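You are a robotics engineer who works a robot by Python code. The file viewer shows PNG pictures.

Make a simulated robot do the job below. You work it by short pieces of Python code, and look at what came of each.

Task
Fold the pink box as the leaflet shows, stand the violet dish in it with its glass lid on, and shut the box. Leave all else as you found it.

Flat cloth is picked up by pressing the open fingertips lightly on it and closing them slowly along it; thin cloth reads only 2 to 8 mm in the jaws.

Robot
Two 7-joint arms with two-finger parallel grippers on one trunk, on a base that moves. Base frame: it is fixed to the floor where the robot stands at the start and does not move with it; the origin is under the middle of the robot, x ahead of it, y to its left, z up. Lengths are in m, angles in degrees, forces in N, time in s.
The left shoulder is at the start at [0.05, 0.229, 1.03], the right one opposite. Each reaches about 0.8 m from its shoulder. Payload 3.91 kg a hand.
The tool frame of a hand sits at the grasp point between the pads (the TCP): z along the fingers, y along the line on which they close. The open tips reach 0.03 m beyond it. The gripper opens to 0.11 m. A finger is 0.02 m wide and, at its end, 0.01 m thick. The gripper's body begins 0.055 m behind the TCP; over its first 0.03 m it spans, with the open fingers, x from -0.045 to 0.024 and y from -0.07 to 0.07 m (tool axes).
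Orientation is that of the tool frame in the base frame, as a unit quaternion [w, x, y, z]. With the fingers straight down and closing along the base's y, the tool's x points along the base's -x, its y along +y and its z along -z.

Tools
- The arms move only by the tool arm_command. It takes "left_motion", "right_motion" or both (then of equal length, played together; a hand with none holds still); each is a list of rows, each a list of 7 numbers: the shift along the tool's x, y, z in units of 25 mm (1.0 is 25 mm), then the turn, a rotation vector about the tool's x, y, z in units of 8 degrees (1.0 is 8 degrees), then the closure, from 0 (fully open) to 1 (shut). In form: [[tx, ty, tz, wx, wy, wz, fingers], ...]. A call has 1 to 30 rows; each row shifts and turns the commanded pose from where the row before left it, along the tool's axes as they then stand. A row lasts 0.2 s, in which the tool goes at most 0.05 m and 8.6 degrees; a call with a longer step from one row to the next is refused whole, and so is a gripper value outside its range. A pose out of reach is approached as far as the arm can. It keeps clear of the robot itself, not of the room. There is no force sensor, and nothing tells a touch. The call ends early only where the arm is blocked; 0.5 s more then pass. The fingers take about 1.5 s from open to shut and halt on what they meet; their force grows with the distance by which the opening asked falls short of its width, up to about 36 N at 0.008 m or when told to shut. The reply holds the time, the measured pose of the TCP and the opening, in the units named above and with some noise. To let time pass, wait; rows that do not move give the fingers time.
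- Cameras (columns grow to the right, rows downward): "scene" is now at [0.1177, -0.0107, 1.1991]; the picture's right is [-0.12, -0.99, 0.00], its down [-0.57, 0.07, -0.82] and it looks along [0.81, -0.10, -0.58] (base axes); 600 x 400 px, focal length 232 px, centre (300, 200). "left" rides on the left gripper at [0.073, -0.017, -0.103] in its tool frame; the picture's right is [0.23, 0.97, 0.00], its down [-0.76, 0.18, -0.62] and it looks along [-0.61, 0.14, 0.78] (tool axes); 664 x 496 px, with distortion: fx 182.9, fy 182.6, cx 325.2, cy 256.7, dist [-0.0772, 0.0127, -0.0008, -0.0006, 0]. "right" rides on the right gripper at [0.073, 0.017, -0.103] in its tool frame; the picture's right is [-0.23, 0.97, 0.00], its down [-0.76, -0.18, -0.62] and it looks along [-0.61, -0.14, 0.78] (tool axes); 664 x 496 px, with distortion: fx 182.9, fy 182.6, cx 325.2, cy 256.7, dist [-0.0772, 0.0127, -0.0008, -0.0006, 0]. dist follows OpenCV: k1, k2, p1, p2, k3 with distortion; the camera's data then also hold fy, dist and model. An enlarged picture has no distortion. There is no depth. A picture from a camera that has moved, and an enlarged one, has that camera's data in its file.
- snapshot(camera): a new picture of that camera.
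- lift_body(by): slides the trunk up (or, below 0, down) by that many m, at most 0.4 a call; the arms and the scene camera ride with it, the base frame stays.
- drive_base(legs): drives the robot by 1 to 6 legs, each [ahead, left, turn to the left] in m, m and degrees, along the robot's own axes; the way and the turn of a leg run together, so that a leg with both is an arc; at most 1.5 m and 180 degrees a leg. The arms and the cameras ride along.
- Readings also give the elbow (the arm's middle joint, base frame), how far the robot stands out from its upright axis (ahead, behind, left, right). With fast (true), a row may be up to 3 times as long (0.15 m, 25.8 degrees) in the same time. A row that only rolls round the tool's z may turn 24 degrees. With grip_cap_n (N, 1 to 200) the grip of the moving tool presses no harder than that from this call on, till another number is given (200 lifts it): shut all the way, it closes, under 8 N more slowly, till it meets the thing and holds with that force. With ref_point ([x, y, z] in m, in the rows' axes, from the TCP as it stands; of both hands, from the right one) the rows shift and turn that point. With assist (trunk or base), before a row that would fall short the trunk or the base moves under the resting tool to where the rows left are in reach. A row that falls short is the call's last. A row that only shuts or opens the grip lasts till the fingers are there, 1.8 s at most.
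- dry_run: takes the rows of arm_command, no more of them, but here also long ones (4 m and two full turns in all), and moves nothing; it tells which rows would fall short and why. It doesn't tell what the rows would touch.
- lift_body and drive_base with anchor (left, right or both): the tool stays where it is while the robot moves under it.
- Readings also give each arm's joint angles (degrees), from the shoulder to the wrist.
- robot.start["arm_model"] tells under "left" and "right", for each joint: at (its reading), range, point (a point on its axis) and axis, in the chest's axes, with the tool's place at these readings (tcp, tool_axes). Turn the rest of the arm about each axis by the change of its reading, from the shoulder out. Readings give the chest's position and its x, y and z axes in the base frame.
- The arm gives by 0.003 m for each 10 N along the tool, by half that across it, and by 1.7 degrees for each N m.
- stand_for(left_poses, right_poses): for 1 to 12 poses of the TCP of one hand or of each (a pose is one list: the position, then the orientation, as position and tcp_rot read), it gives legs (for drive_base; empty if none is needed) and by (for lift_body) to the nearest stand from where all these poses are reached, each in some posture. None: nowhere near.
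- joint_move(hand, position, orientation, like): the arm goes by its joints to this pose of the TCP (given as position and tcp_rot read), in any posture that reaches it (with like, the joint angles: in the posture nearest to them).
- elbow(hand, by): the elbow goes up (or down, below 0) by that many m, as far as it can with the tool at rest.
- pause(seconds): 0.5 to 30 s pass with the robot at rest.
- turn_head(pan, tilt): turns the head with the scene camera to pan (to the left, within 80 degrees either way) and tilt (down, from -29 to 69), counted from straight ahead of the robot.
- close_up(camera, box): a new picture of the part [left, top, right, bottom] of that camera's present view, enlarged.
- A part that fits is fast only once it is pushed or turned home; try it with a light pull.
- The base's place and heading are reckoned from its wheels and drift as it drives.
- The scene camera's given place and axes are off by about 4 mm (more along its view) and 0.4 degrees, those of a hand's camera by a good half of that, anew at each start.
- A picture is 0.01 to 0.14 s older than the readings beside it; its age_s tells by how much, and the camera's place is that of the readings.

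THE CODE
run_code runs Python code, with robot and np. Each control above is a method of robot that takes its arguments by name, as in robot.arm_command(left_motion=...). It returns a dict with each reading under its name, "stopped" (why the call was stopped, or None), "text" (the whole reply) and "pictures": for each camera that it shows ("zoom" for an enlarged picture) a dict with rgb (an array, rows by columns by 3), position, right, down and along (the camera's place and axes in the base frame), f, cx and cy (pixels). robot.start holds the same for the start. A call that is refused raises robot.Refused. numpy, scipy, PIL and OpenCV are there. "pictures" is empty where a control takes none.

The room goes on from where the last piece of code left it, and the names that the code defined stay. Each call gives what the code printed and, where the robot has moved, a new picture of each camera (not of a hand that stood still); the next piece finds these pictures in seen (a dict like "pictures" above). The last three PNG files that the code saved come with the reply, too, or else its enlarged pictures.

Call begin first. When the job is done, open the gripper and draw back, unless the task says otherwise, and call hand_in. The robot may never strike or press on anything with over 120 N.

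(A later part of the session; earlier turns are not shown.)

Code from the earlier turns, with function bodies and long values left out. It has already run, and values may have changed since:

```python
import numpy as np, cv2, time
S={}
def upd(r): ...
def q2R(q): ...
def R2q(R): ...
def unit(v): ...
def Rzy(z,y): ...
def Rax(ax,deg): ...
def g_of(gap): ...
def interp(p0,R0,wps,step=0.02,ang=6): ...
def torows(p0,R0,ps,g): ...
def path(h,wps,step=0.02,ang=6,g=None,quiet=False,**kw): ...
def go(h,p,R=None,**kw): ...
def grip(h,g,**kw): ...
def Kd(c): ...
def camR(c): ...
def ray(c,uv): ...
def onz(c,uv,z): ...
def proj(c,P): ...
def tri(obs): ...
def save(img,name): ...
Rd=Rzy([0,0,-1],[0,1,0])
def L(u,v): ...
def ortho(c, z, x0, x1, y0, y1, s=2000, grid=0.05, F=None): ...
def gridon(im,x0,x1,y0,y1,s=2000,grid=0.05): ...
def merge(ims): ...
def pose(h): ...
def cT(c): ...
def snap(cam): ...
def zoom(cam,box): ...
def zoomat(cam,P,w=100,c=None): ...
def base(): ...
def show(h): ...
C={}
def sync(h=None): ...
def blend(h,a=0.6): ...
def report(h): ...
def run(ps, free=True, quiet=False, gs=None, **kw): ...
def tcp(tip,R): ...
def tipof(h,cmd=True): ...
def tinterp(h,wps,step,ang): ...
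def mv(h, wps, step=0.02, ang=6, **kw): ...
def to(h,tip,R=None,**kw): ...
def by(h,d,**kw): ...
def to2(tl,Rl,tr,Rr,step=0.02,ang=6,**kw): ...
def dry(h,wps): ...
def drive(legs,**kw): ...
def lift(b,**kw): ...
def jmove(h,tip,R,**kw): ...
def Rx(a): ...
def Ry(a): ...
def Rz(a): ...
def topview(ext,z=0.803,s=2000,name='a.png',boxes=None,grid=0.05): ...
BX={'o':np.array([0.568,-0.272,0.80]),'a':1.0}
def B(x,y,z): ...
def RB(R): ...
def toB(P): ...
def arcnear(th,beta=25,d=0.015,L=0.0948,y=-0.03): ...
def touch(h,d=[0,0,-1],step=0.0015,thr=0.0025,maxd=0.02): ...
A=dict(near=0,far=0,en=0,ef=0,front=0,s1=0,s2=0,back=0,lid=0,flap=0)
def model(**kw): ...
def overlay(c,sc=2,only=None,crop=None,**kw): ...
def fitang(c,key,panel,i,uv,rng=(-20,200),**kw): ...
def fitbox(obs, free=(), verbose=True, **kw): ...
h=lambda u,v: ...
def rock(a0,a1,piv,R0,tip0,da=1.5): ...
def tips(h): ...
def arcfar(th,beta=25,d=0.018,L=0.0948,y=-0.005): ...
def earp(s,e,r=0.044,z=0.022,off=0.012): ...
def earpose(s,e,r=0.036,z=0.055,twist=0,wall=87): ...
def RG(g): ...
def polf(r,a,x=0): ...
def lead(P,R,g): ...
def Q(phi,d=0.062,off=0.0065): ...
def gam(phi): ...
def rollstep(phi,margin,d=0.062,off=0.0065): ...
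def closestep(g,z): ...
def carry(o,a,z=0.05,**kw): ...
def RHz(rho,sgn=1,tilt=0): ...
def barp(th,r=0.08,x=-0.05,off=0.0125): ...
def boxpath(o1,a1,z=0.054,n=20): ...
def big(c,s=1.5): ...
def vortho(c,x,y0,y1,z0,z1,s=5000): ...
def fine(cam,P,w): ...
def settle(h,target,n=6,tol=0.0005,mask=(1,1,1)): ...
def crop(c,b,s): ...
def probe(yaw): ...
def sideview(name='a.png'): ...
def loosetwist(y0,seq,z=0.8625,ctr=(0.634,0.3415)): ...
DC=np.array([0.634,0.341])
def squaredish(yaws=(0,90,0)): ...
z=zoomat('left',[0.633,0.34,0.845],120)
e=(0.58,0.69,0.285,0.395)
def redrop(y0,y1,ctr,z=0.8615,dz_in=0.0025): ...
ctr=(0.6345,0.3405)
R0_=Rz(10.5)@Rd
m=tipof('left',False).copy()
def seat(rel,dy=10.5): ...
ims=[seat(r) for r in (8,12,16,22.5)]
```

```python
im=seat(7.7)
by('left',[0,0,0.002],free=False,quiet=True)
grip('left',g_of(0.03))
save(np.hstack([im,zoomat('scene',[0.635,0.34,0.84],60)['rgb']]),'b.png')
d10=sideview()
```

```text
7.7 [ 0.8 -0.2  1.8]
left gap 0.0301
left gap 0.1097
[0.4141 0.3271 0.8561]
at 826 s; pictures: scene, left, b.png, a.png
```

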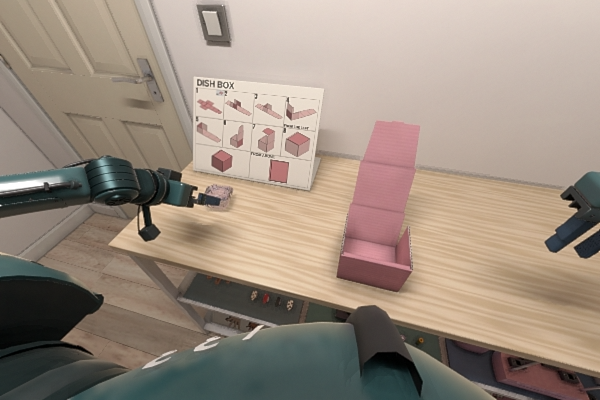

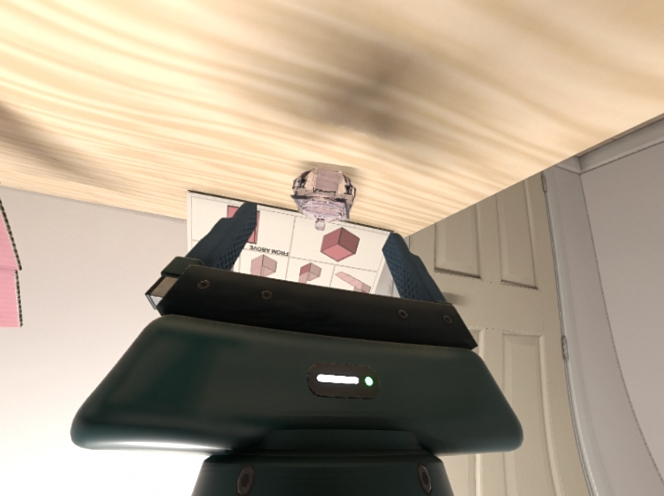

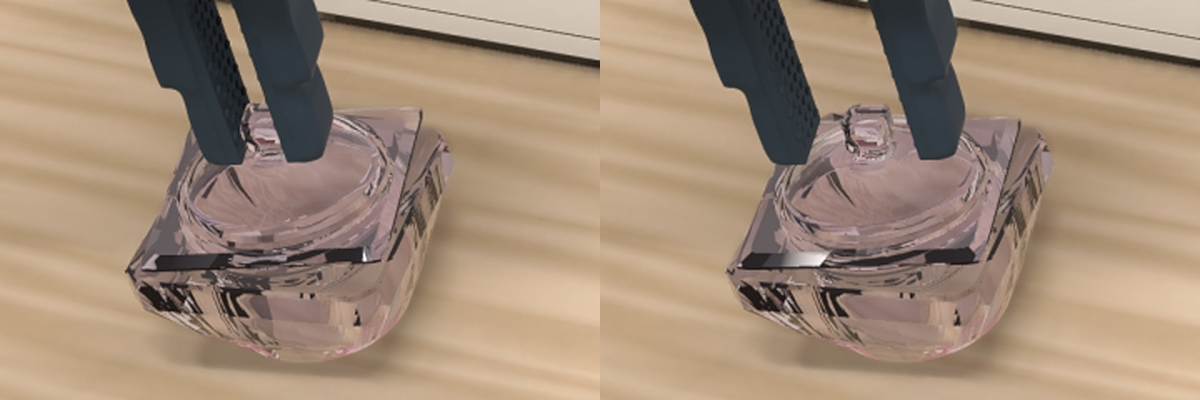

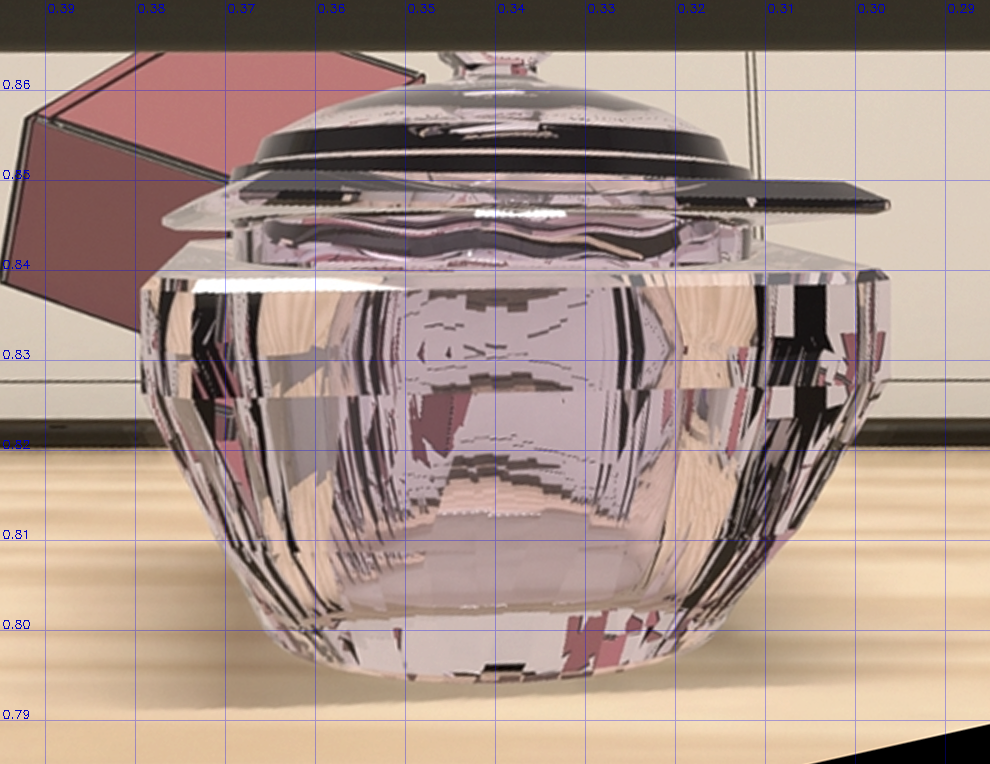

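```python
def topdish(name='b.png'):
    to('left',[0.634,0.341,0.90],Rd,quiet=True); to('left',[0.634,0.341,0.885],Rd,step=0.01,quiet=True)
    z=zoomat('left',[0.633,0.34,0.845],120)
    e=(0.58,0.69,0.285,0.395)
    save(np.hstack([gridon(ortho(z,zz_,*e,s=7000),*e,s=7000,grid=0.01) for zz_ in (0.8425,0.848)]),name); return z
z=topdish()
```

```text
at 828 s; pictures: scene, left, b.png
```

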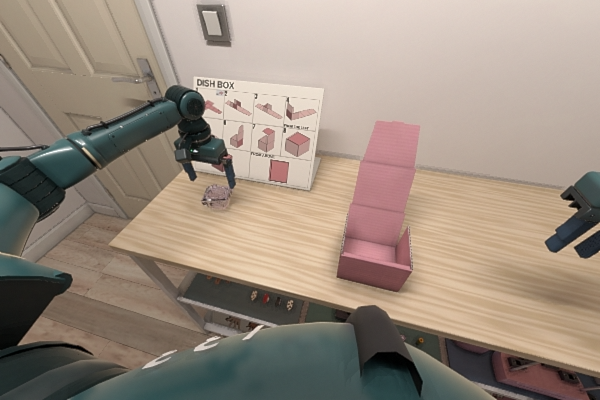

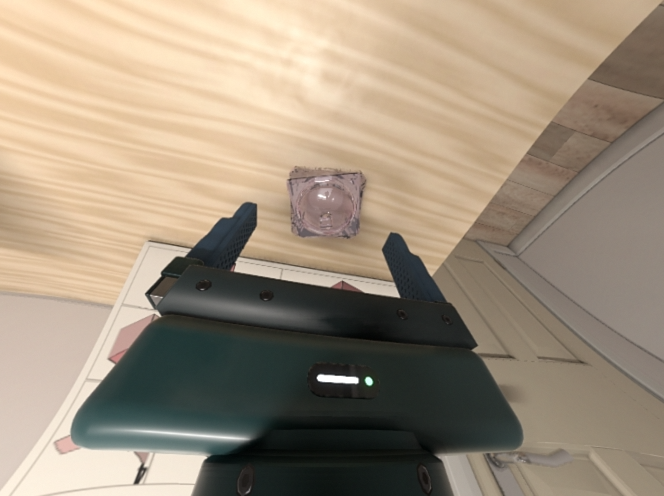

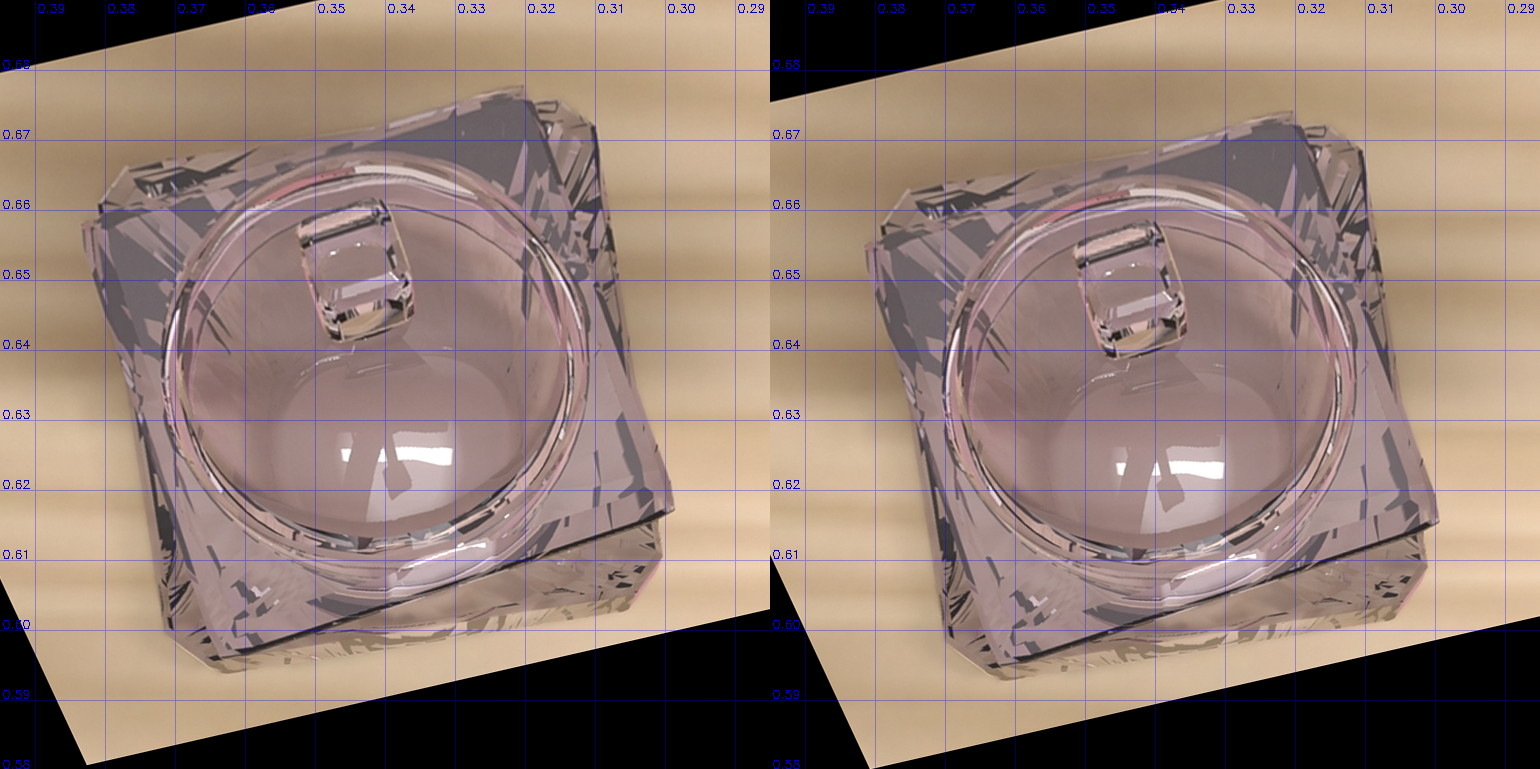

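```python
def levelgrip(yaw,ctr,z,press=0.002):
    R=Rz(yaw)@Rd
    to('left',[ctr[0],ctr[1],0.895],R,ang=8,quiet=True)
    grip('left',g_of(0.03),grip_cap_n=200)
    to('left',[ctr[0],ctr[1],z],R,step=0.006,quiet=True)
    settle('left',[ctr[0],ctr[1],z],tol=0.0005,n=8)
    a=zoomat('scene',[0.635,0.34,0.84],60)['rgb']
    grip('left',1.0,grip_cap_n=12); upd(robot.pause(seconds=1))
    b=zoomat('scene',[0.635,0.34,0.84],60)['rgb']
    grip('left',g_of(0.03))
    c=zoomat('scene',[0.635,0.34,0.84],60)['rgb']
    save(np.hstack([a,b,c]),'b.png')
levelgrip(-72,(0.6348,0.341),0.8645)
d11=sideview()
```

```text
left gap 0.0296
settled [0.6346 0.3407 0.8641] cmd [0.6349 0.3398 0.8647]
left gap 0.0119
left gap 0.0304
left gap 0.1096
[0.4146 0.3292 0.8577]
at 847 s; pictures: scene, left, b.png, a.png
```

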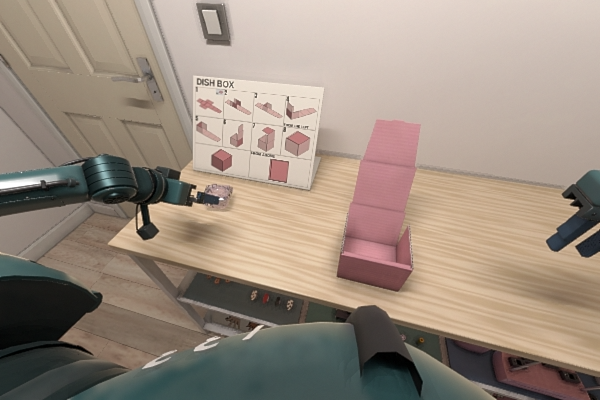

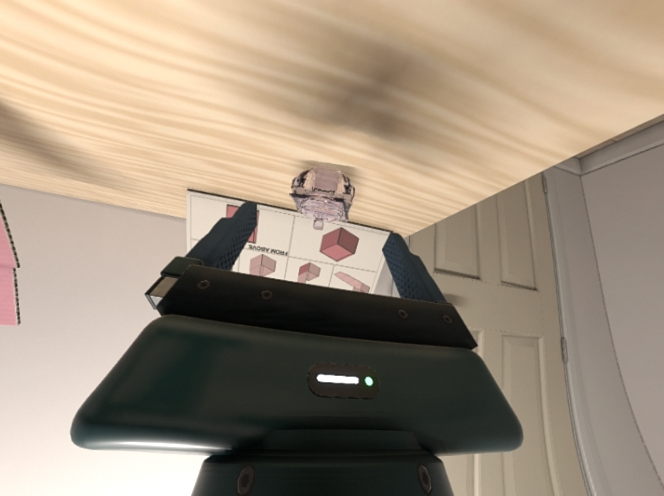

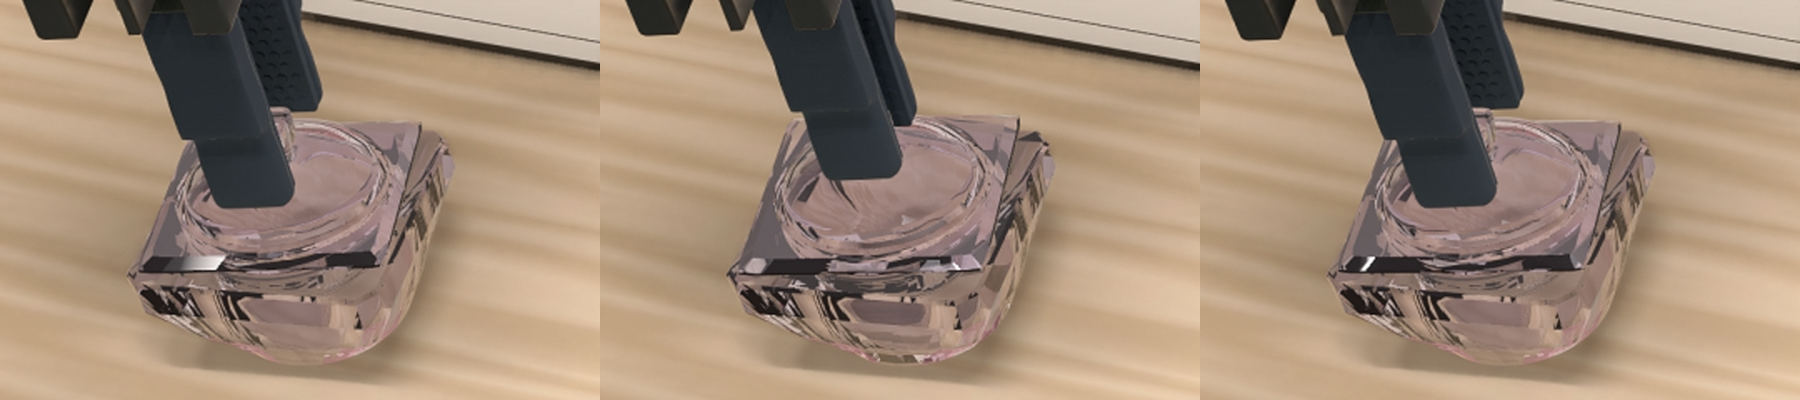

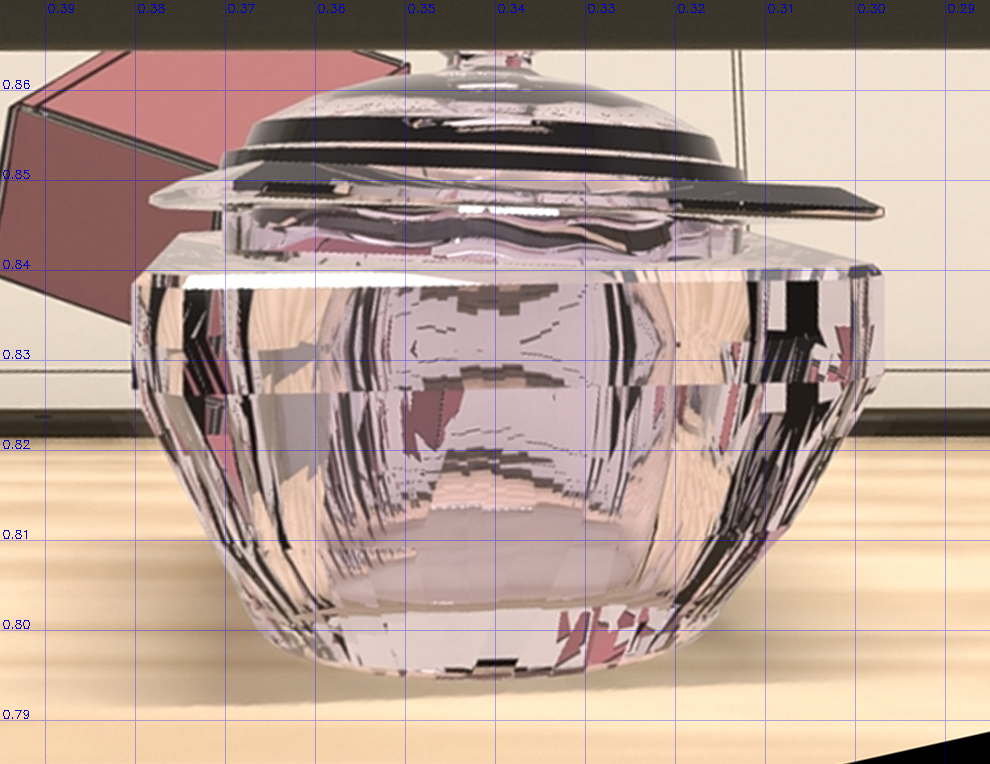

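```python
import inspect
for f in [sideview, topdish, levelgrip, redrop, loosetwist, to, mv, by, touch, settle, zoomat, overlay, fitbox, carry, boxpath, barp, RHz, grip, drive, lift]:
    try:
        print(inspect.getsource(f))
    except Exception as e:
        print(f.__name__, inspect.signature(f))
report()
```

```text
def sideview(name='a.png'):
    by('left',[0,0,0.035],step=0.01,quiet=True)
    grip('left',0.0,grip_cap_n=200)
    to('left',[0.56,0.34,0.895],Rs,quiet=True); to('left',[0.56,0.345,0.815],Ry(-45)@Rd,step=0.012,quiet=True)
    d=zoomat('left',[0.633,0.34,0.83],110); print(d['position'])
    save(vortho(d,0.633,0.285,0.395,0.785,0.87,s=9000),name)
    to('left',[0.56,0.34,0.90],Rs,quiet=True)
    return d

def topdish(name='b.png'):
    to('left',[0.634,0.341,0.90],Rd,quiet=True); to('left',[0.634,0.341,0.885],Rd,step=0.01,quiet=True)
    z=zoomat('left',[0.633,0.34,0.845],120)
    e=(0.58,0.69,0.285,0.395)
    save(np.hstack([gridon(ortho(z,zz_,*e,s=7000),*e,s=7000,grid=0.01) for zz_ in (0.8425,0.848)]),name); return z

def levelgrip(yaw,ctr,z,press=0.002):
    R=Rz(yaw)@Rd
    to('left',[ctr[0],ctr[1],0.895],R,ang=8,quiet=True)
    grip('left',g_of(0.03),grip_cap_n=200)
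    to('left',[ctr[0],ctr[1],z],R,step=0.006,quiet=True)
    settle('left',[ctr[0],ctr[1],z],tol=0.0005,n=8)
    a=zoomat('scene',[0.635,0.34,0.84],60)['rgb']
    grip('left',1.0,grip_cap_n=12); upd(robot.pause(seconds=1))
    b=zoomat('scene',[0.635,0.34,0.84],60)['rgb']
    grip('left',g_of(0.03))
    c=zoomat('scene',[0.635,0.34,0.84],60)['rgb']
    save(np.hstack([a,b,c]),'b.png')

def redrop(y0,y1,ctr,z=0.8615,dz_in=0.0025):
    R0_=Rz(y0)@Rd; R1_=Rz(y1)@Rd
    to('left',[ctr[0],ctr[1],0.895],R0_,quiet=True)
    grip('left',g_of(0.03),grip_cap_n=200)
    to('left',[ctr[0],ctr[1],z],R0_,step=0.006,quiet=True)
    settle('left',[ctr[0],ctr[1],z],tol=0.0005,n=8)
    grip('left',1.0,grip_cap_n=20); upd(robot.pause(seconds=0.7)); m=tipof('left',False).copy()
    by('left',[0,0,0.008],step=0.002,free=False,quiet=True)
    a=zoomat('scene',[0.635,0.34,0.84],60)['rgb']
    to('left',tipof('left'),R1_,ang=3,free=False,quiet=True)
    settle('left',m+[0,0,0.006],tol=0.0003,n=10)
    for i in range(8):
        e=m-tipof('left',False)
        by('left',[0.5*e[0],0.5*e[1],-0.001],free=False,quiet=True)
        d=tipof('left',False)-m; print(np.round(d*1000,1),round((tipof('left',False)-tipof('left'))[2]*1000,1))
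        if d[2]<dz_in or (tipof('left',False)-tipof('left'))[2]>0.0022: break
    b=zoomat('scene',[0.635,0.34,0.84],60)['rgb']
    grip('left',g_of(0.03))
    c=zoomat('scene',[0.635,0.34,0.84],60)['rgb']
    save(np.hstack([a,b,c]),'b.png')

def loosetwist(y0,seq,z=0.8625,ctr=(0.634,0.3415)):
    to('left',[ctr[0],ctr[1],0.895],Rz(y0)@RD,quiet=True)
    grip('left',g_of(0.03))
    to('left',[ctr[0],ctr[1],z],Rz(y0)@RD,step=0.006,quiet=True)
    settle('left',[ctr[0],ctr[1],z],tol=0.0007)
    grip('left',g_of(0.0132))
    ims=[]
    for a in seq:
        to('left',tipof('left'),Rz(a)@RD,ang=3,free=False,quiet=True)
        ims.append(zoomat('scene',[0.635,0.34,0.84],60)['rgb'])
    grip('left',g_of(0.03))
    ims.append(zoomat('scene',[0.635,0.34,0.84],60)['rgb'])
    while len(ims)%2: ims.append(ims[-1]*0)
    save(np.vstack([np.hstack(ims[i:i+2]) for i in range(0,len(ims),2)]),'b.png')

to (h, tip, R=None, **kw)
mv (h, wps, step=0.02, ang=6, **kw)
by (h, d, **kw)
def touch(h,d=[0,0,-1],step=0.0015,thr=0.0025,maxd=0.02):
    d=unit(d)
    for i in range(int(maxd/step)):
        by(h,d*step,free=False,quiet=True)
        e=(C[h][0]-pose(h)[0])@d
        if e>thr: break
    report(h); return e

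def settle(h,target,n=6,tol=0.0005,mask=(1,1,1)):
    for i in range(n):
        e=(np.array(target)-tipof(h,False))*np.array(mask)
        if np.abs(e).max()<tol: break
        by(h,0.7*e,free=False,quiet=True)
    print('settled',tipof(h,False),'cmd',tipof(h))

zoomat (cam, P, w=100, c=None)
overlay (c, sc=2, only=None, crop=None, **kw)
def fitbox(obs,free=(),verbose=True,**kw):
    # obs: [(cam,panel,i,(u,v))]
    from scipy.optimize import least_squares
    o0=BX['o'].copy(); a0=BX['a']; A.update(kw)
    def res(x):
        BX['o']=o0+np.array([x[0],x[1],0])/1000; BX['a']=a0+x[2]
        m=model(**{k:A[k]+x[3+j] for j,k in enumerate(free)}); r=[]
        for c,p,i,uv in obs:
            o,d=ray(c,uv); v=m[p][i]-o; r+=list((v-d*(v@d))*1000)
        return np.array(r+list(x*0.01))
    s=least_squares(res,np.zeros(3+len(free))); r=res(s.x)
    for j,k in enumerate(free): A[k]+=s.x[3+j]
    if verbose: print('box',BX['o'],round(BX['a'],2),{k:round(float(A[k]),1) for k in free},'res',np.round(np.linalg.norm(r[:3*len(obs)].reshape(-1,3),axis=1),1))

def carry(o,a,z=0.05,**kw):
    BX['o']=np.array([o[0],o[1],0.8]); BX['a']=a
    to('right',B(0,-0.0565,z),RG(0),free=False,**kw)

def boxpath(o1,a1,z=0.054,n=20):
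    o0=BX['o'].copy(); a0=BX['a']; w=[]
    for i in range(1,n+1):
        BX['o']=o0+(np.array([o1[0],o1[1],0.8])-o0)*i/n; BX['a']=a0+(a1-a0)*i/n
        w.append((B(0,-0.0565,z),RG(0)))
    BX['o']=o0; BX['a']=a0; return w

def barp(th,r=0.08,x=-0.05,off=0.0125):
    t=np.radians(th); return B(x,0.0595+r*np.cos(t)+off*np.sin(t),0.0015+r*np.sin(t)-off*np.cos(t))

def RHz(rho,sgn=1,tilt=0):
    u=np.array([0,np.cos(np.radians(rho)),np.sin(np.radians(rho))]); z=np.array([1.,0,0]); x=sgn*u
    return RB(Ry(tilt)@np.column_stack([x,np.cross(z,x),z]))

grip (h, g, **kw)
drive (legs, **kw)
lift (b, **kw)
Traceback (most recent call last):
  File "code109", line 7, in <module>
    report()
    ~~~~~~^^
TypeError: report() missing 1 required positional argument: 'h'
at 847 s; pictures: none, as the robot has not moved
```

```python
report('left'); report('right')
d=sideview()
z=zoomat('scene',[0.635,0.34,0.84],60); save(z['rgb'],'b.png')
```

```text
left tip [0.5607 0.3421 0.901 ] err mm [0.2 0.9 0.4] deg [-0.1 -0.1 -0. ] gap 0.1096
right tip [ 0.5276 -0.3721  0.9893] err mm [ 0.4 -0.7  0.5] deg [-0.  -0.1 -0. ] gap 0.0301
left gap 0.1096
[0.4163 0.3269 0.8541]
at 853 s; pictures: scene, a.png, b.png
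```

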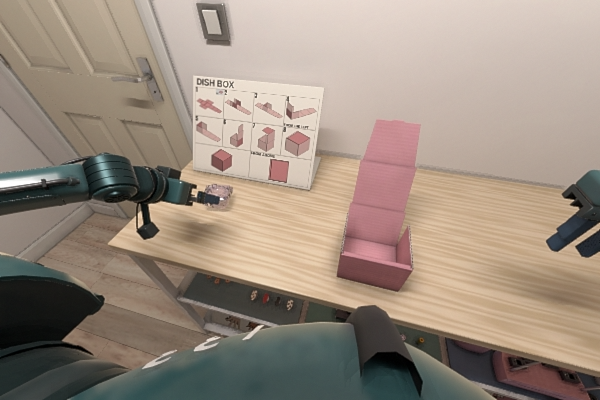

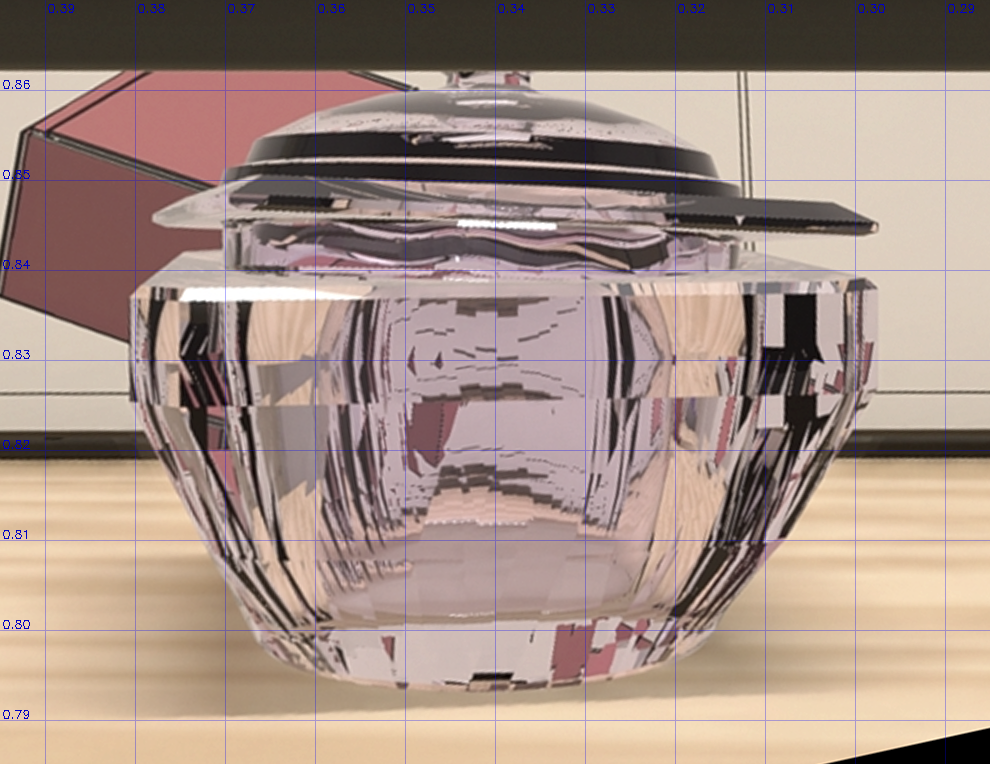

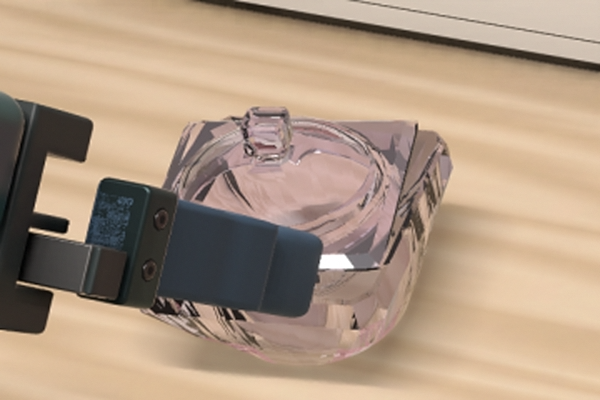

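```python
z=topdish()
save(z['rgb'],'a.png')
```

```text
at 856 s; pictures: scene, left, b.png, a.png
```

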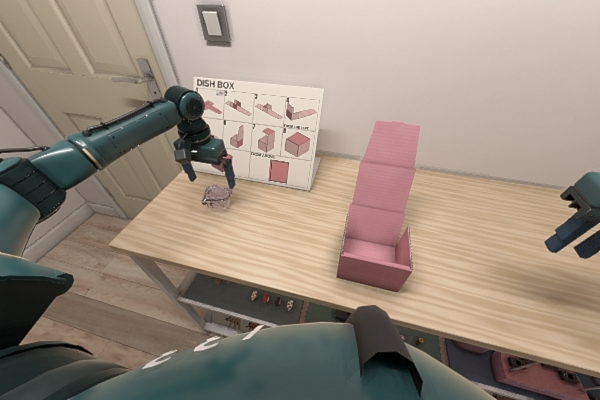

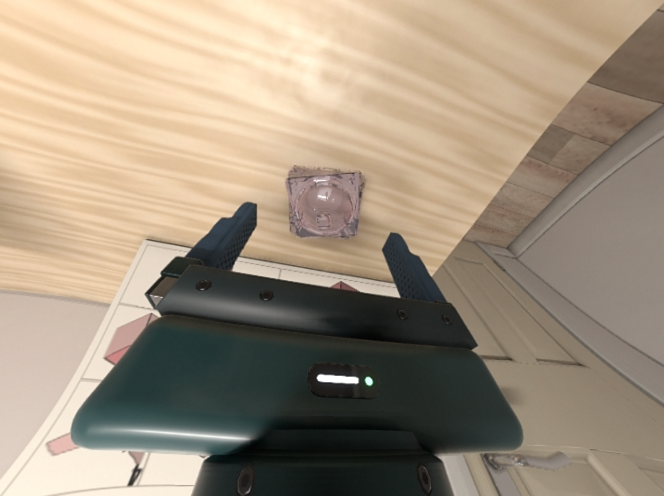

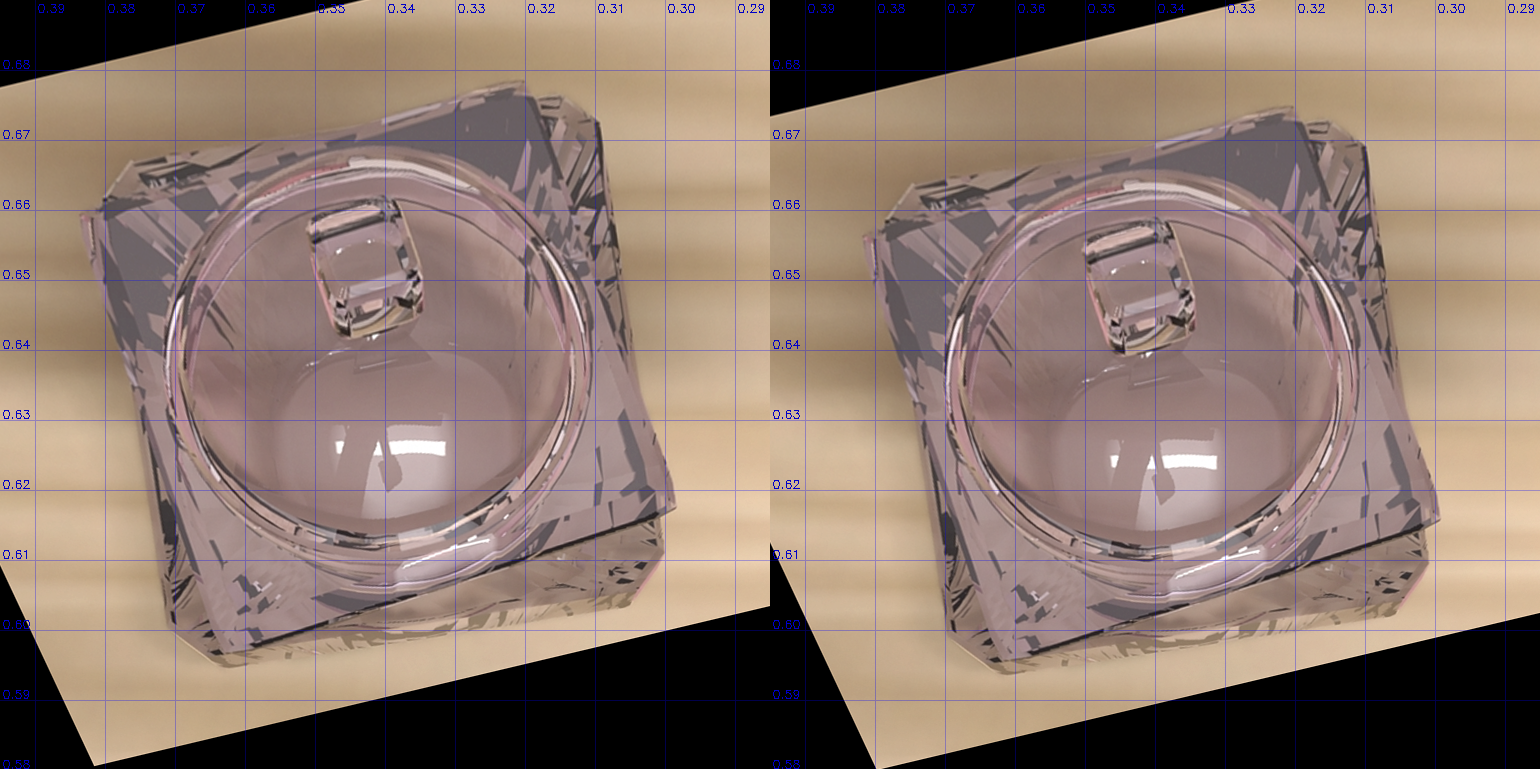

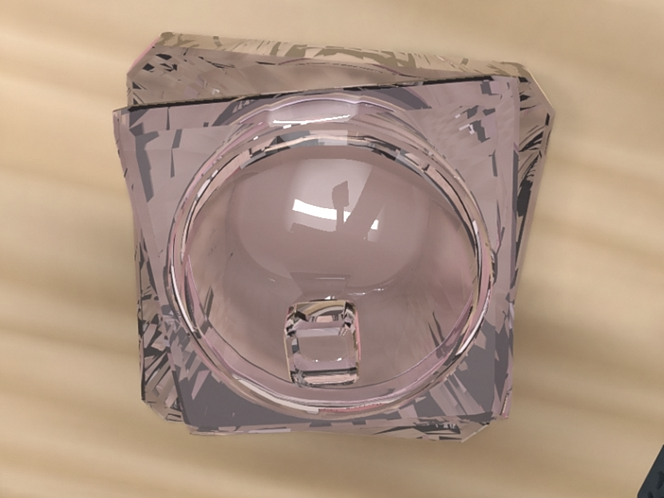

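```python
to('left',[0.607,0.343,0.895],Rd,quiet=True)
grip('left',1.0,grip_cap_n=200)
to('left',[0.607,0.343,0.866],Rd,step=0.006,quiet=True)
settle('left',[0.607,0.343,0.866])
ims=[zoomat('scene',[0.635,0.34,0.84],60)['rgb']]
for i in range(14):
    by('left',[0,0,-0.001],free=False,quiet=True)
    m=tipof('left',False); e=(m-tipof('left'))[2]
    print(np.round(m,4),round(e*1000,1))
    if e>0.003: break
ims.append(zoomat('scene',[0.635,0.34,0.84],60)['rgb'])
save(np.hstack(ims),'b.png')
```

```text
left gap 0.0
settled [0.6077 0.3433 0.8657] cmd [0.6059 0.3441 0.8664]
[0.6075 0.3442 0.8647] -0.7
[0.6081 0.3453 0.8633] -1.1
[0.6061 0.3446 0.8637] 0.3
[0.6065 0.3445 0.8632] 0.8
[0.6071 0.344  0.8603] -1.1
[0.6066 0.3447 0.8591] -1.3
[0.6066 0.3447 0.8586] -0.8
[0.6067 0.3442 0.858 ] -0.4
[0.6069 0.3449 0.8553] -2.1
[0.6068 0.3448 0.8552] -1.2
[0.6068 0.3448 0.8551] -0.3
[0.6068 0.3448 0.8549] 0.5
[0.6067 0.3448 0.8548] 1.4
[0.607  0.3456 0.8542] 1.8
at 870 s; pictures: scene, left, b.png
```

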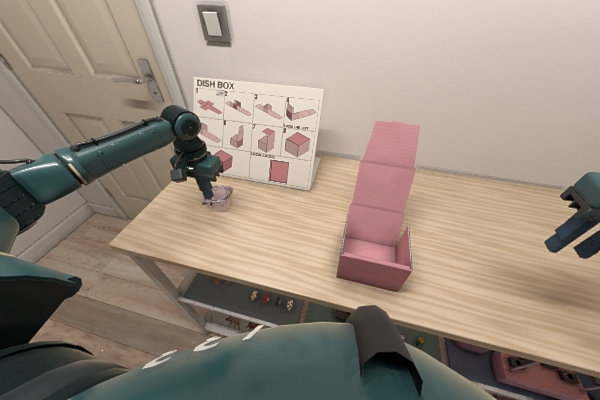

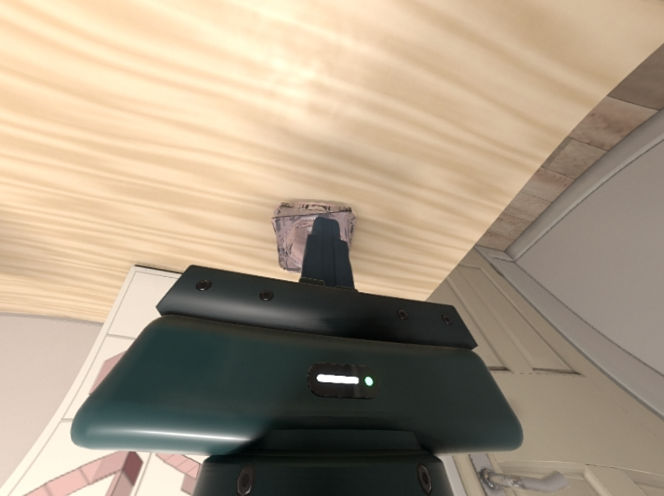

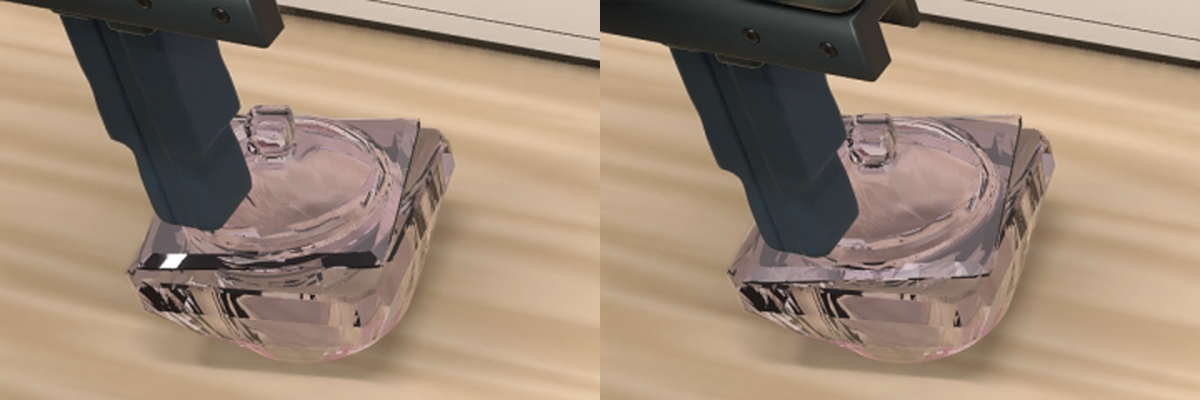

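```python
by('left',[0,0,0.008],step=0.002,free=False,quiet=True)
a=zoomat('scene',[0.635,0.34,0.84],60)['rgb']
d=sideview()
save(a,'b.png')
```

```text
left gap 0.1099
[0.4151 0.3279 0.8573]
at 880 s; pictures: scene, left, a.png, b.png
```

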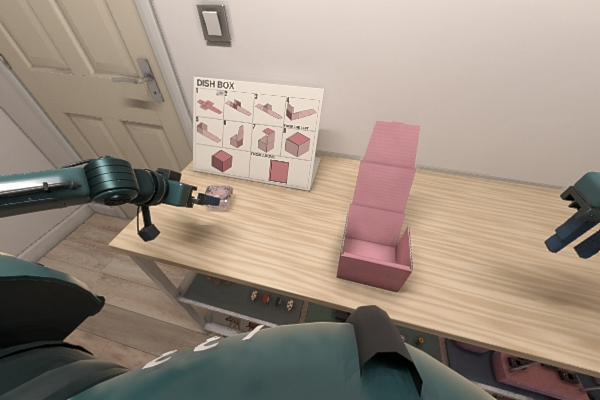

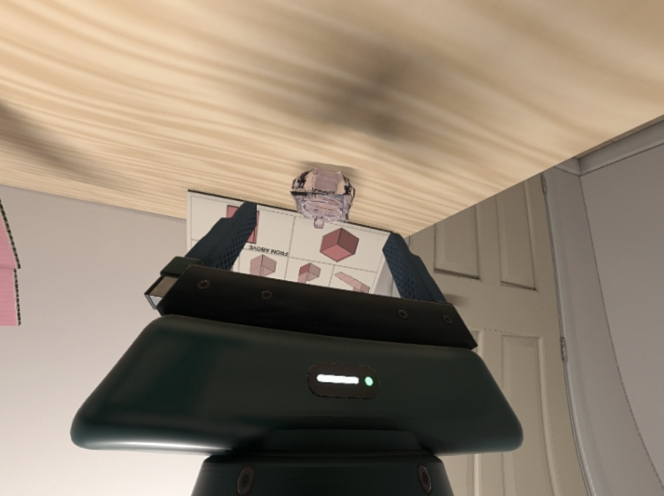

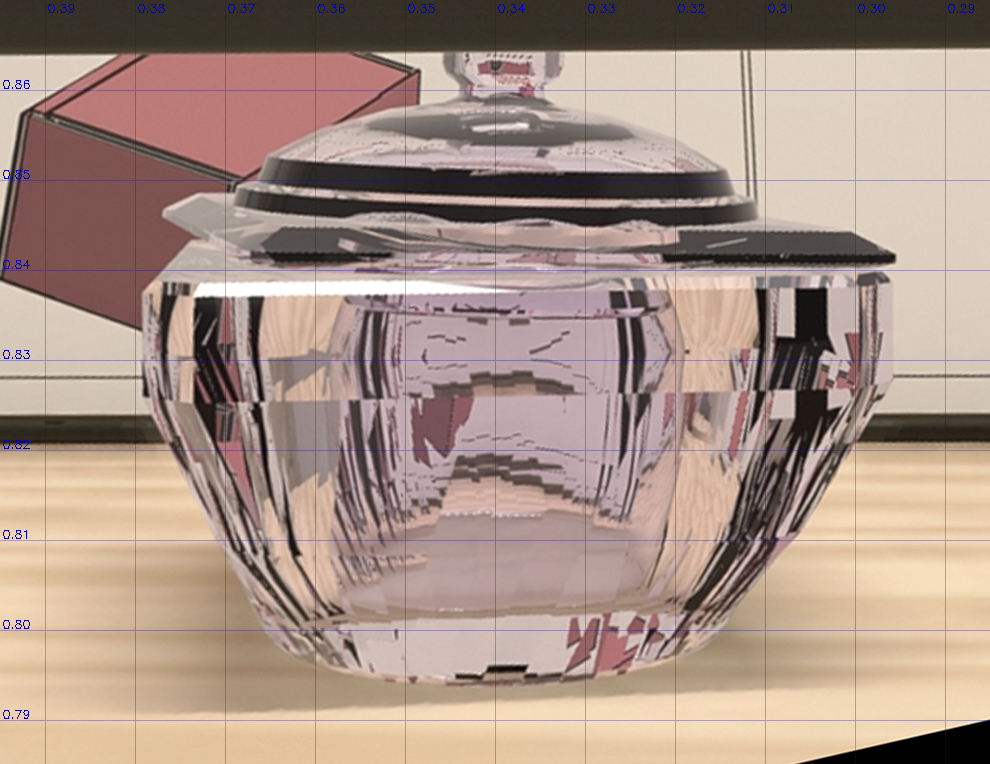

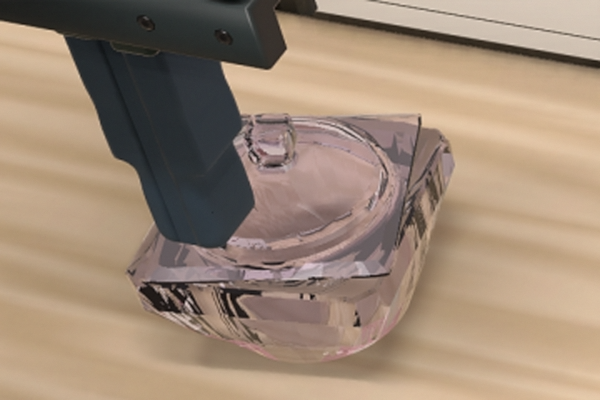

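```python
to('left',[0.636,0.340,0.895],Rd,quiet=True)
grip('left',1.0,grip_cap_n=200)
to('left',[0.636,0.340,0.878],Rd,step=0.006,quiet=True)
settle('left',[0.636,0.340,0.878])
ims=[zoomat('scene',[0.635,0.34,0.84],60)['rgb']]
for i in range(16):
    by('left',[0,0,-0.001],free=False,quiet=True)
    m=tipof('left',False); e=(m-tipof('left'))[2]
    print(np.round(m,4),round(e*1000,1))
    if e>0.0045: break
ims.append(zoomat('scene',[0.635,0.34,0.84],60)['rgb'])
save(np.hstack(ims),'b.png')
by('left',[0,0,0.01],step=0.002,free=False,quiet=True)
d=sideview()
```

```text
left gap 0.0
settled [0.6365 0.3405 0.8792] cmd [0.6355 0.3393 0.8794]
[0.6356 0.3406 0.8765] -1.9
[0.6354 0.3398 0.8765] -0.9
[0.6354 0.3399 0.8764] -0.0
[0.6359 0.3407 0.8743] -1.1
[0.6353 0.3401 0.8743] -0.1
[0.6352 0.3404 0.8739] 0.5
[0.6355 0.3415 0.8722] -0.2
[0.6355 0.3414 0.8722] 0.8
[0.6355 0.3414 0.8721] 1.7
[0.6356 0.3415 0.872 ] 2.6
[0.6357 0.3415 0.8719] 3.5
[0.6357 0.3415 0.8719] 4.5
[0.6357 0.3414 0.8718] 5.4
left gap 0.1101
[0.4174 0.3273 0.8565]
at 902 s; pictures: scene, b.png, a.png
```

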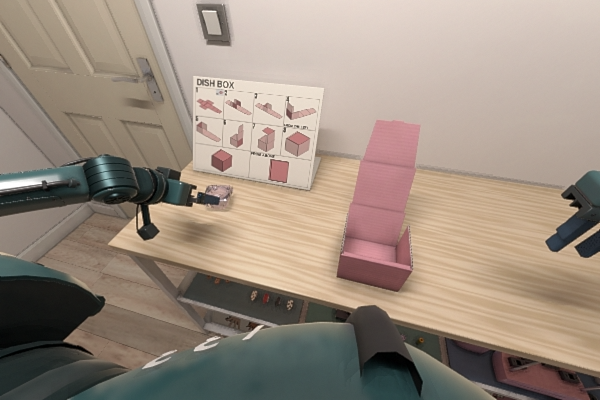

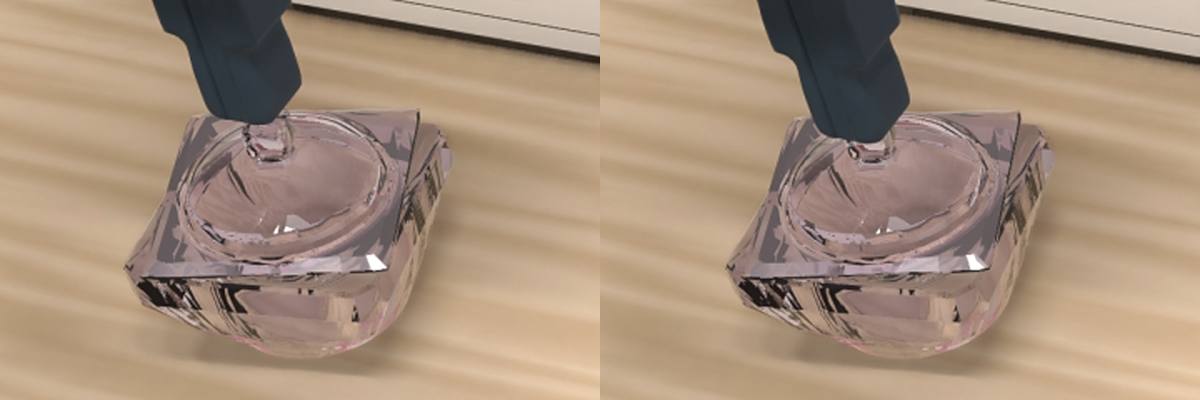

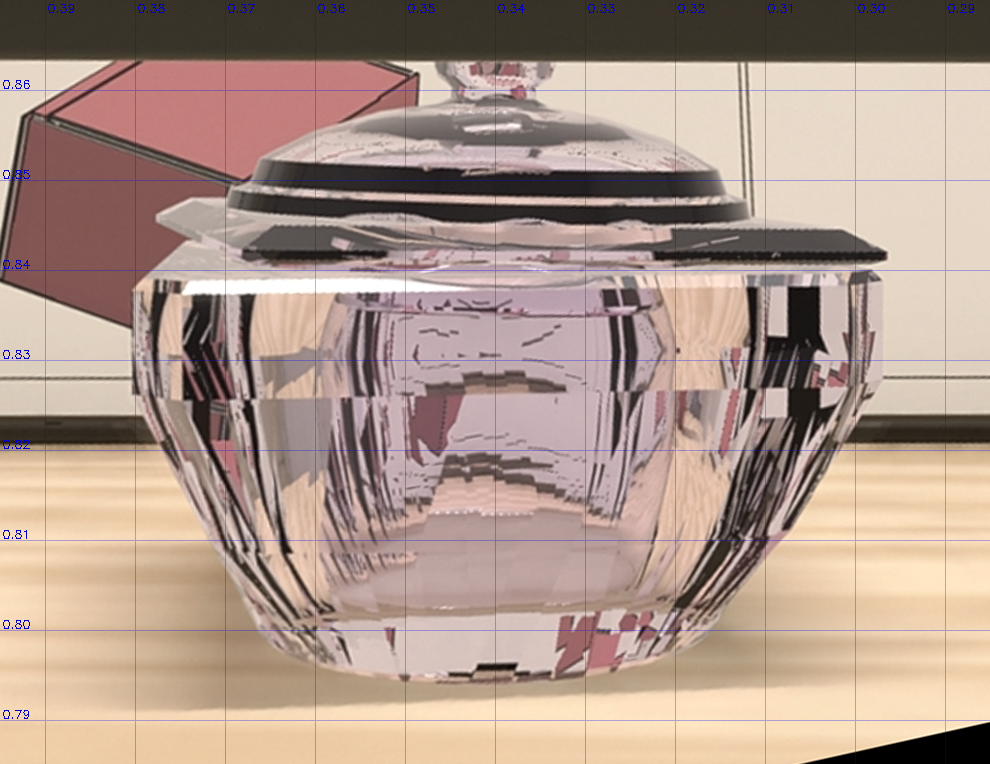

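```python
z=topdish()
save(overlay(snap('scene'),back=65,lid=0,flap=0),'a.png'); print(A,BX)
```

```text
{'near': 90, 'far': 90, 'en': 90, 'ef': 90, 'front': 90, 's1': 90, 's2': 90, 'back': 65, 'lid': 0, 'flap': 0} {'o': array([ 0.5504, -0.1008,  0.8   ]), 'a': np.float64(-90.14505478804055)}
at 905 s; pictures: scene, left, b.png, a.png
```

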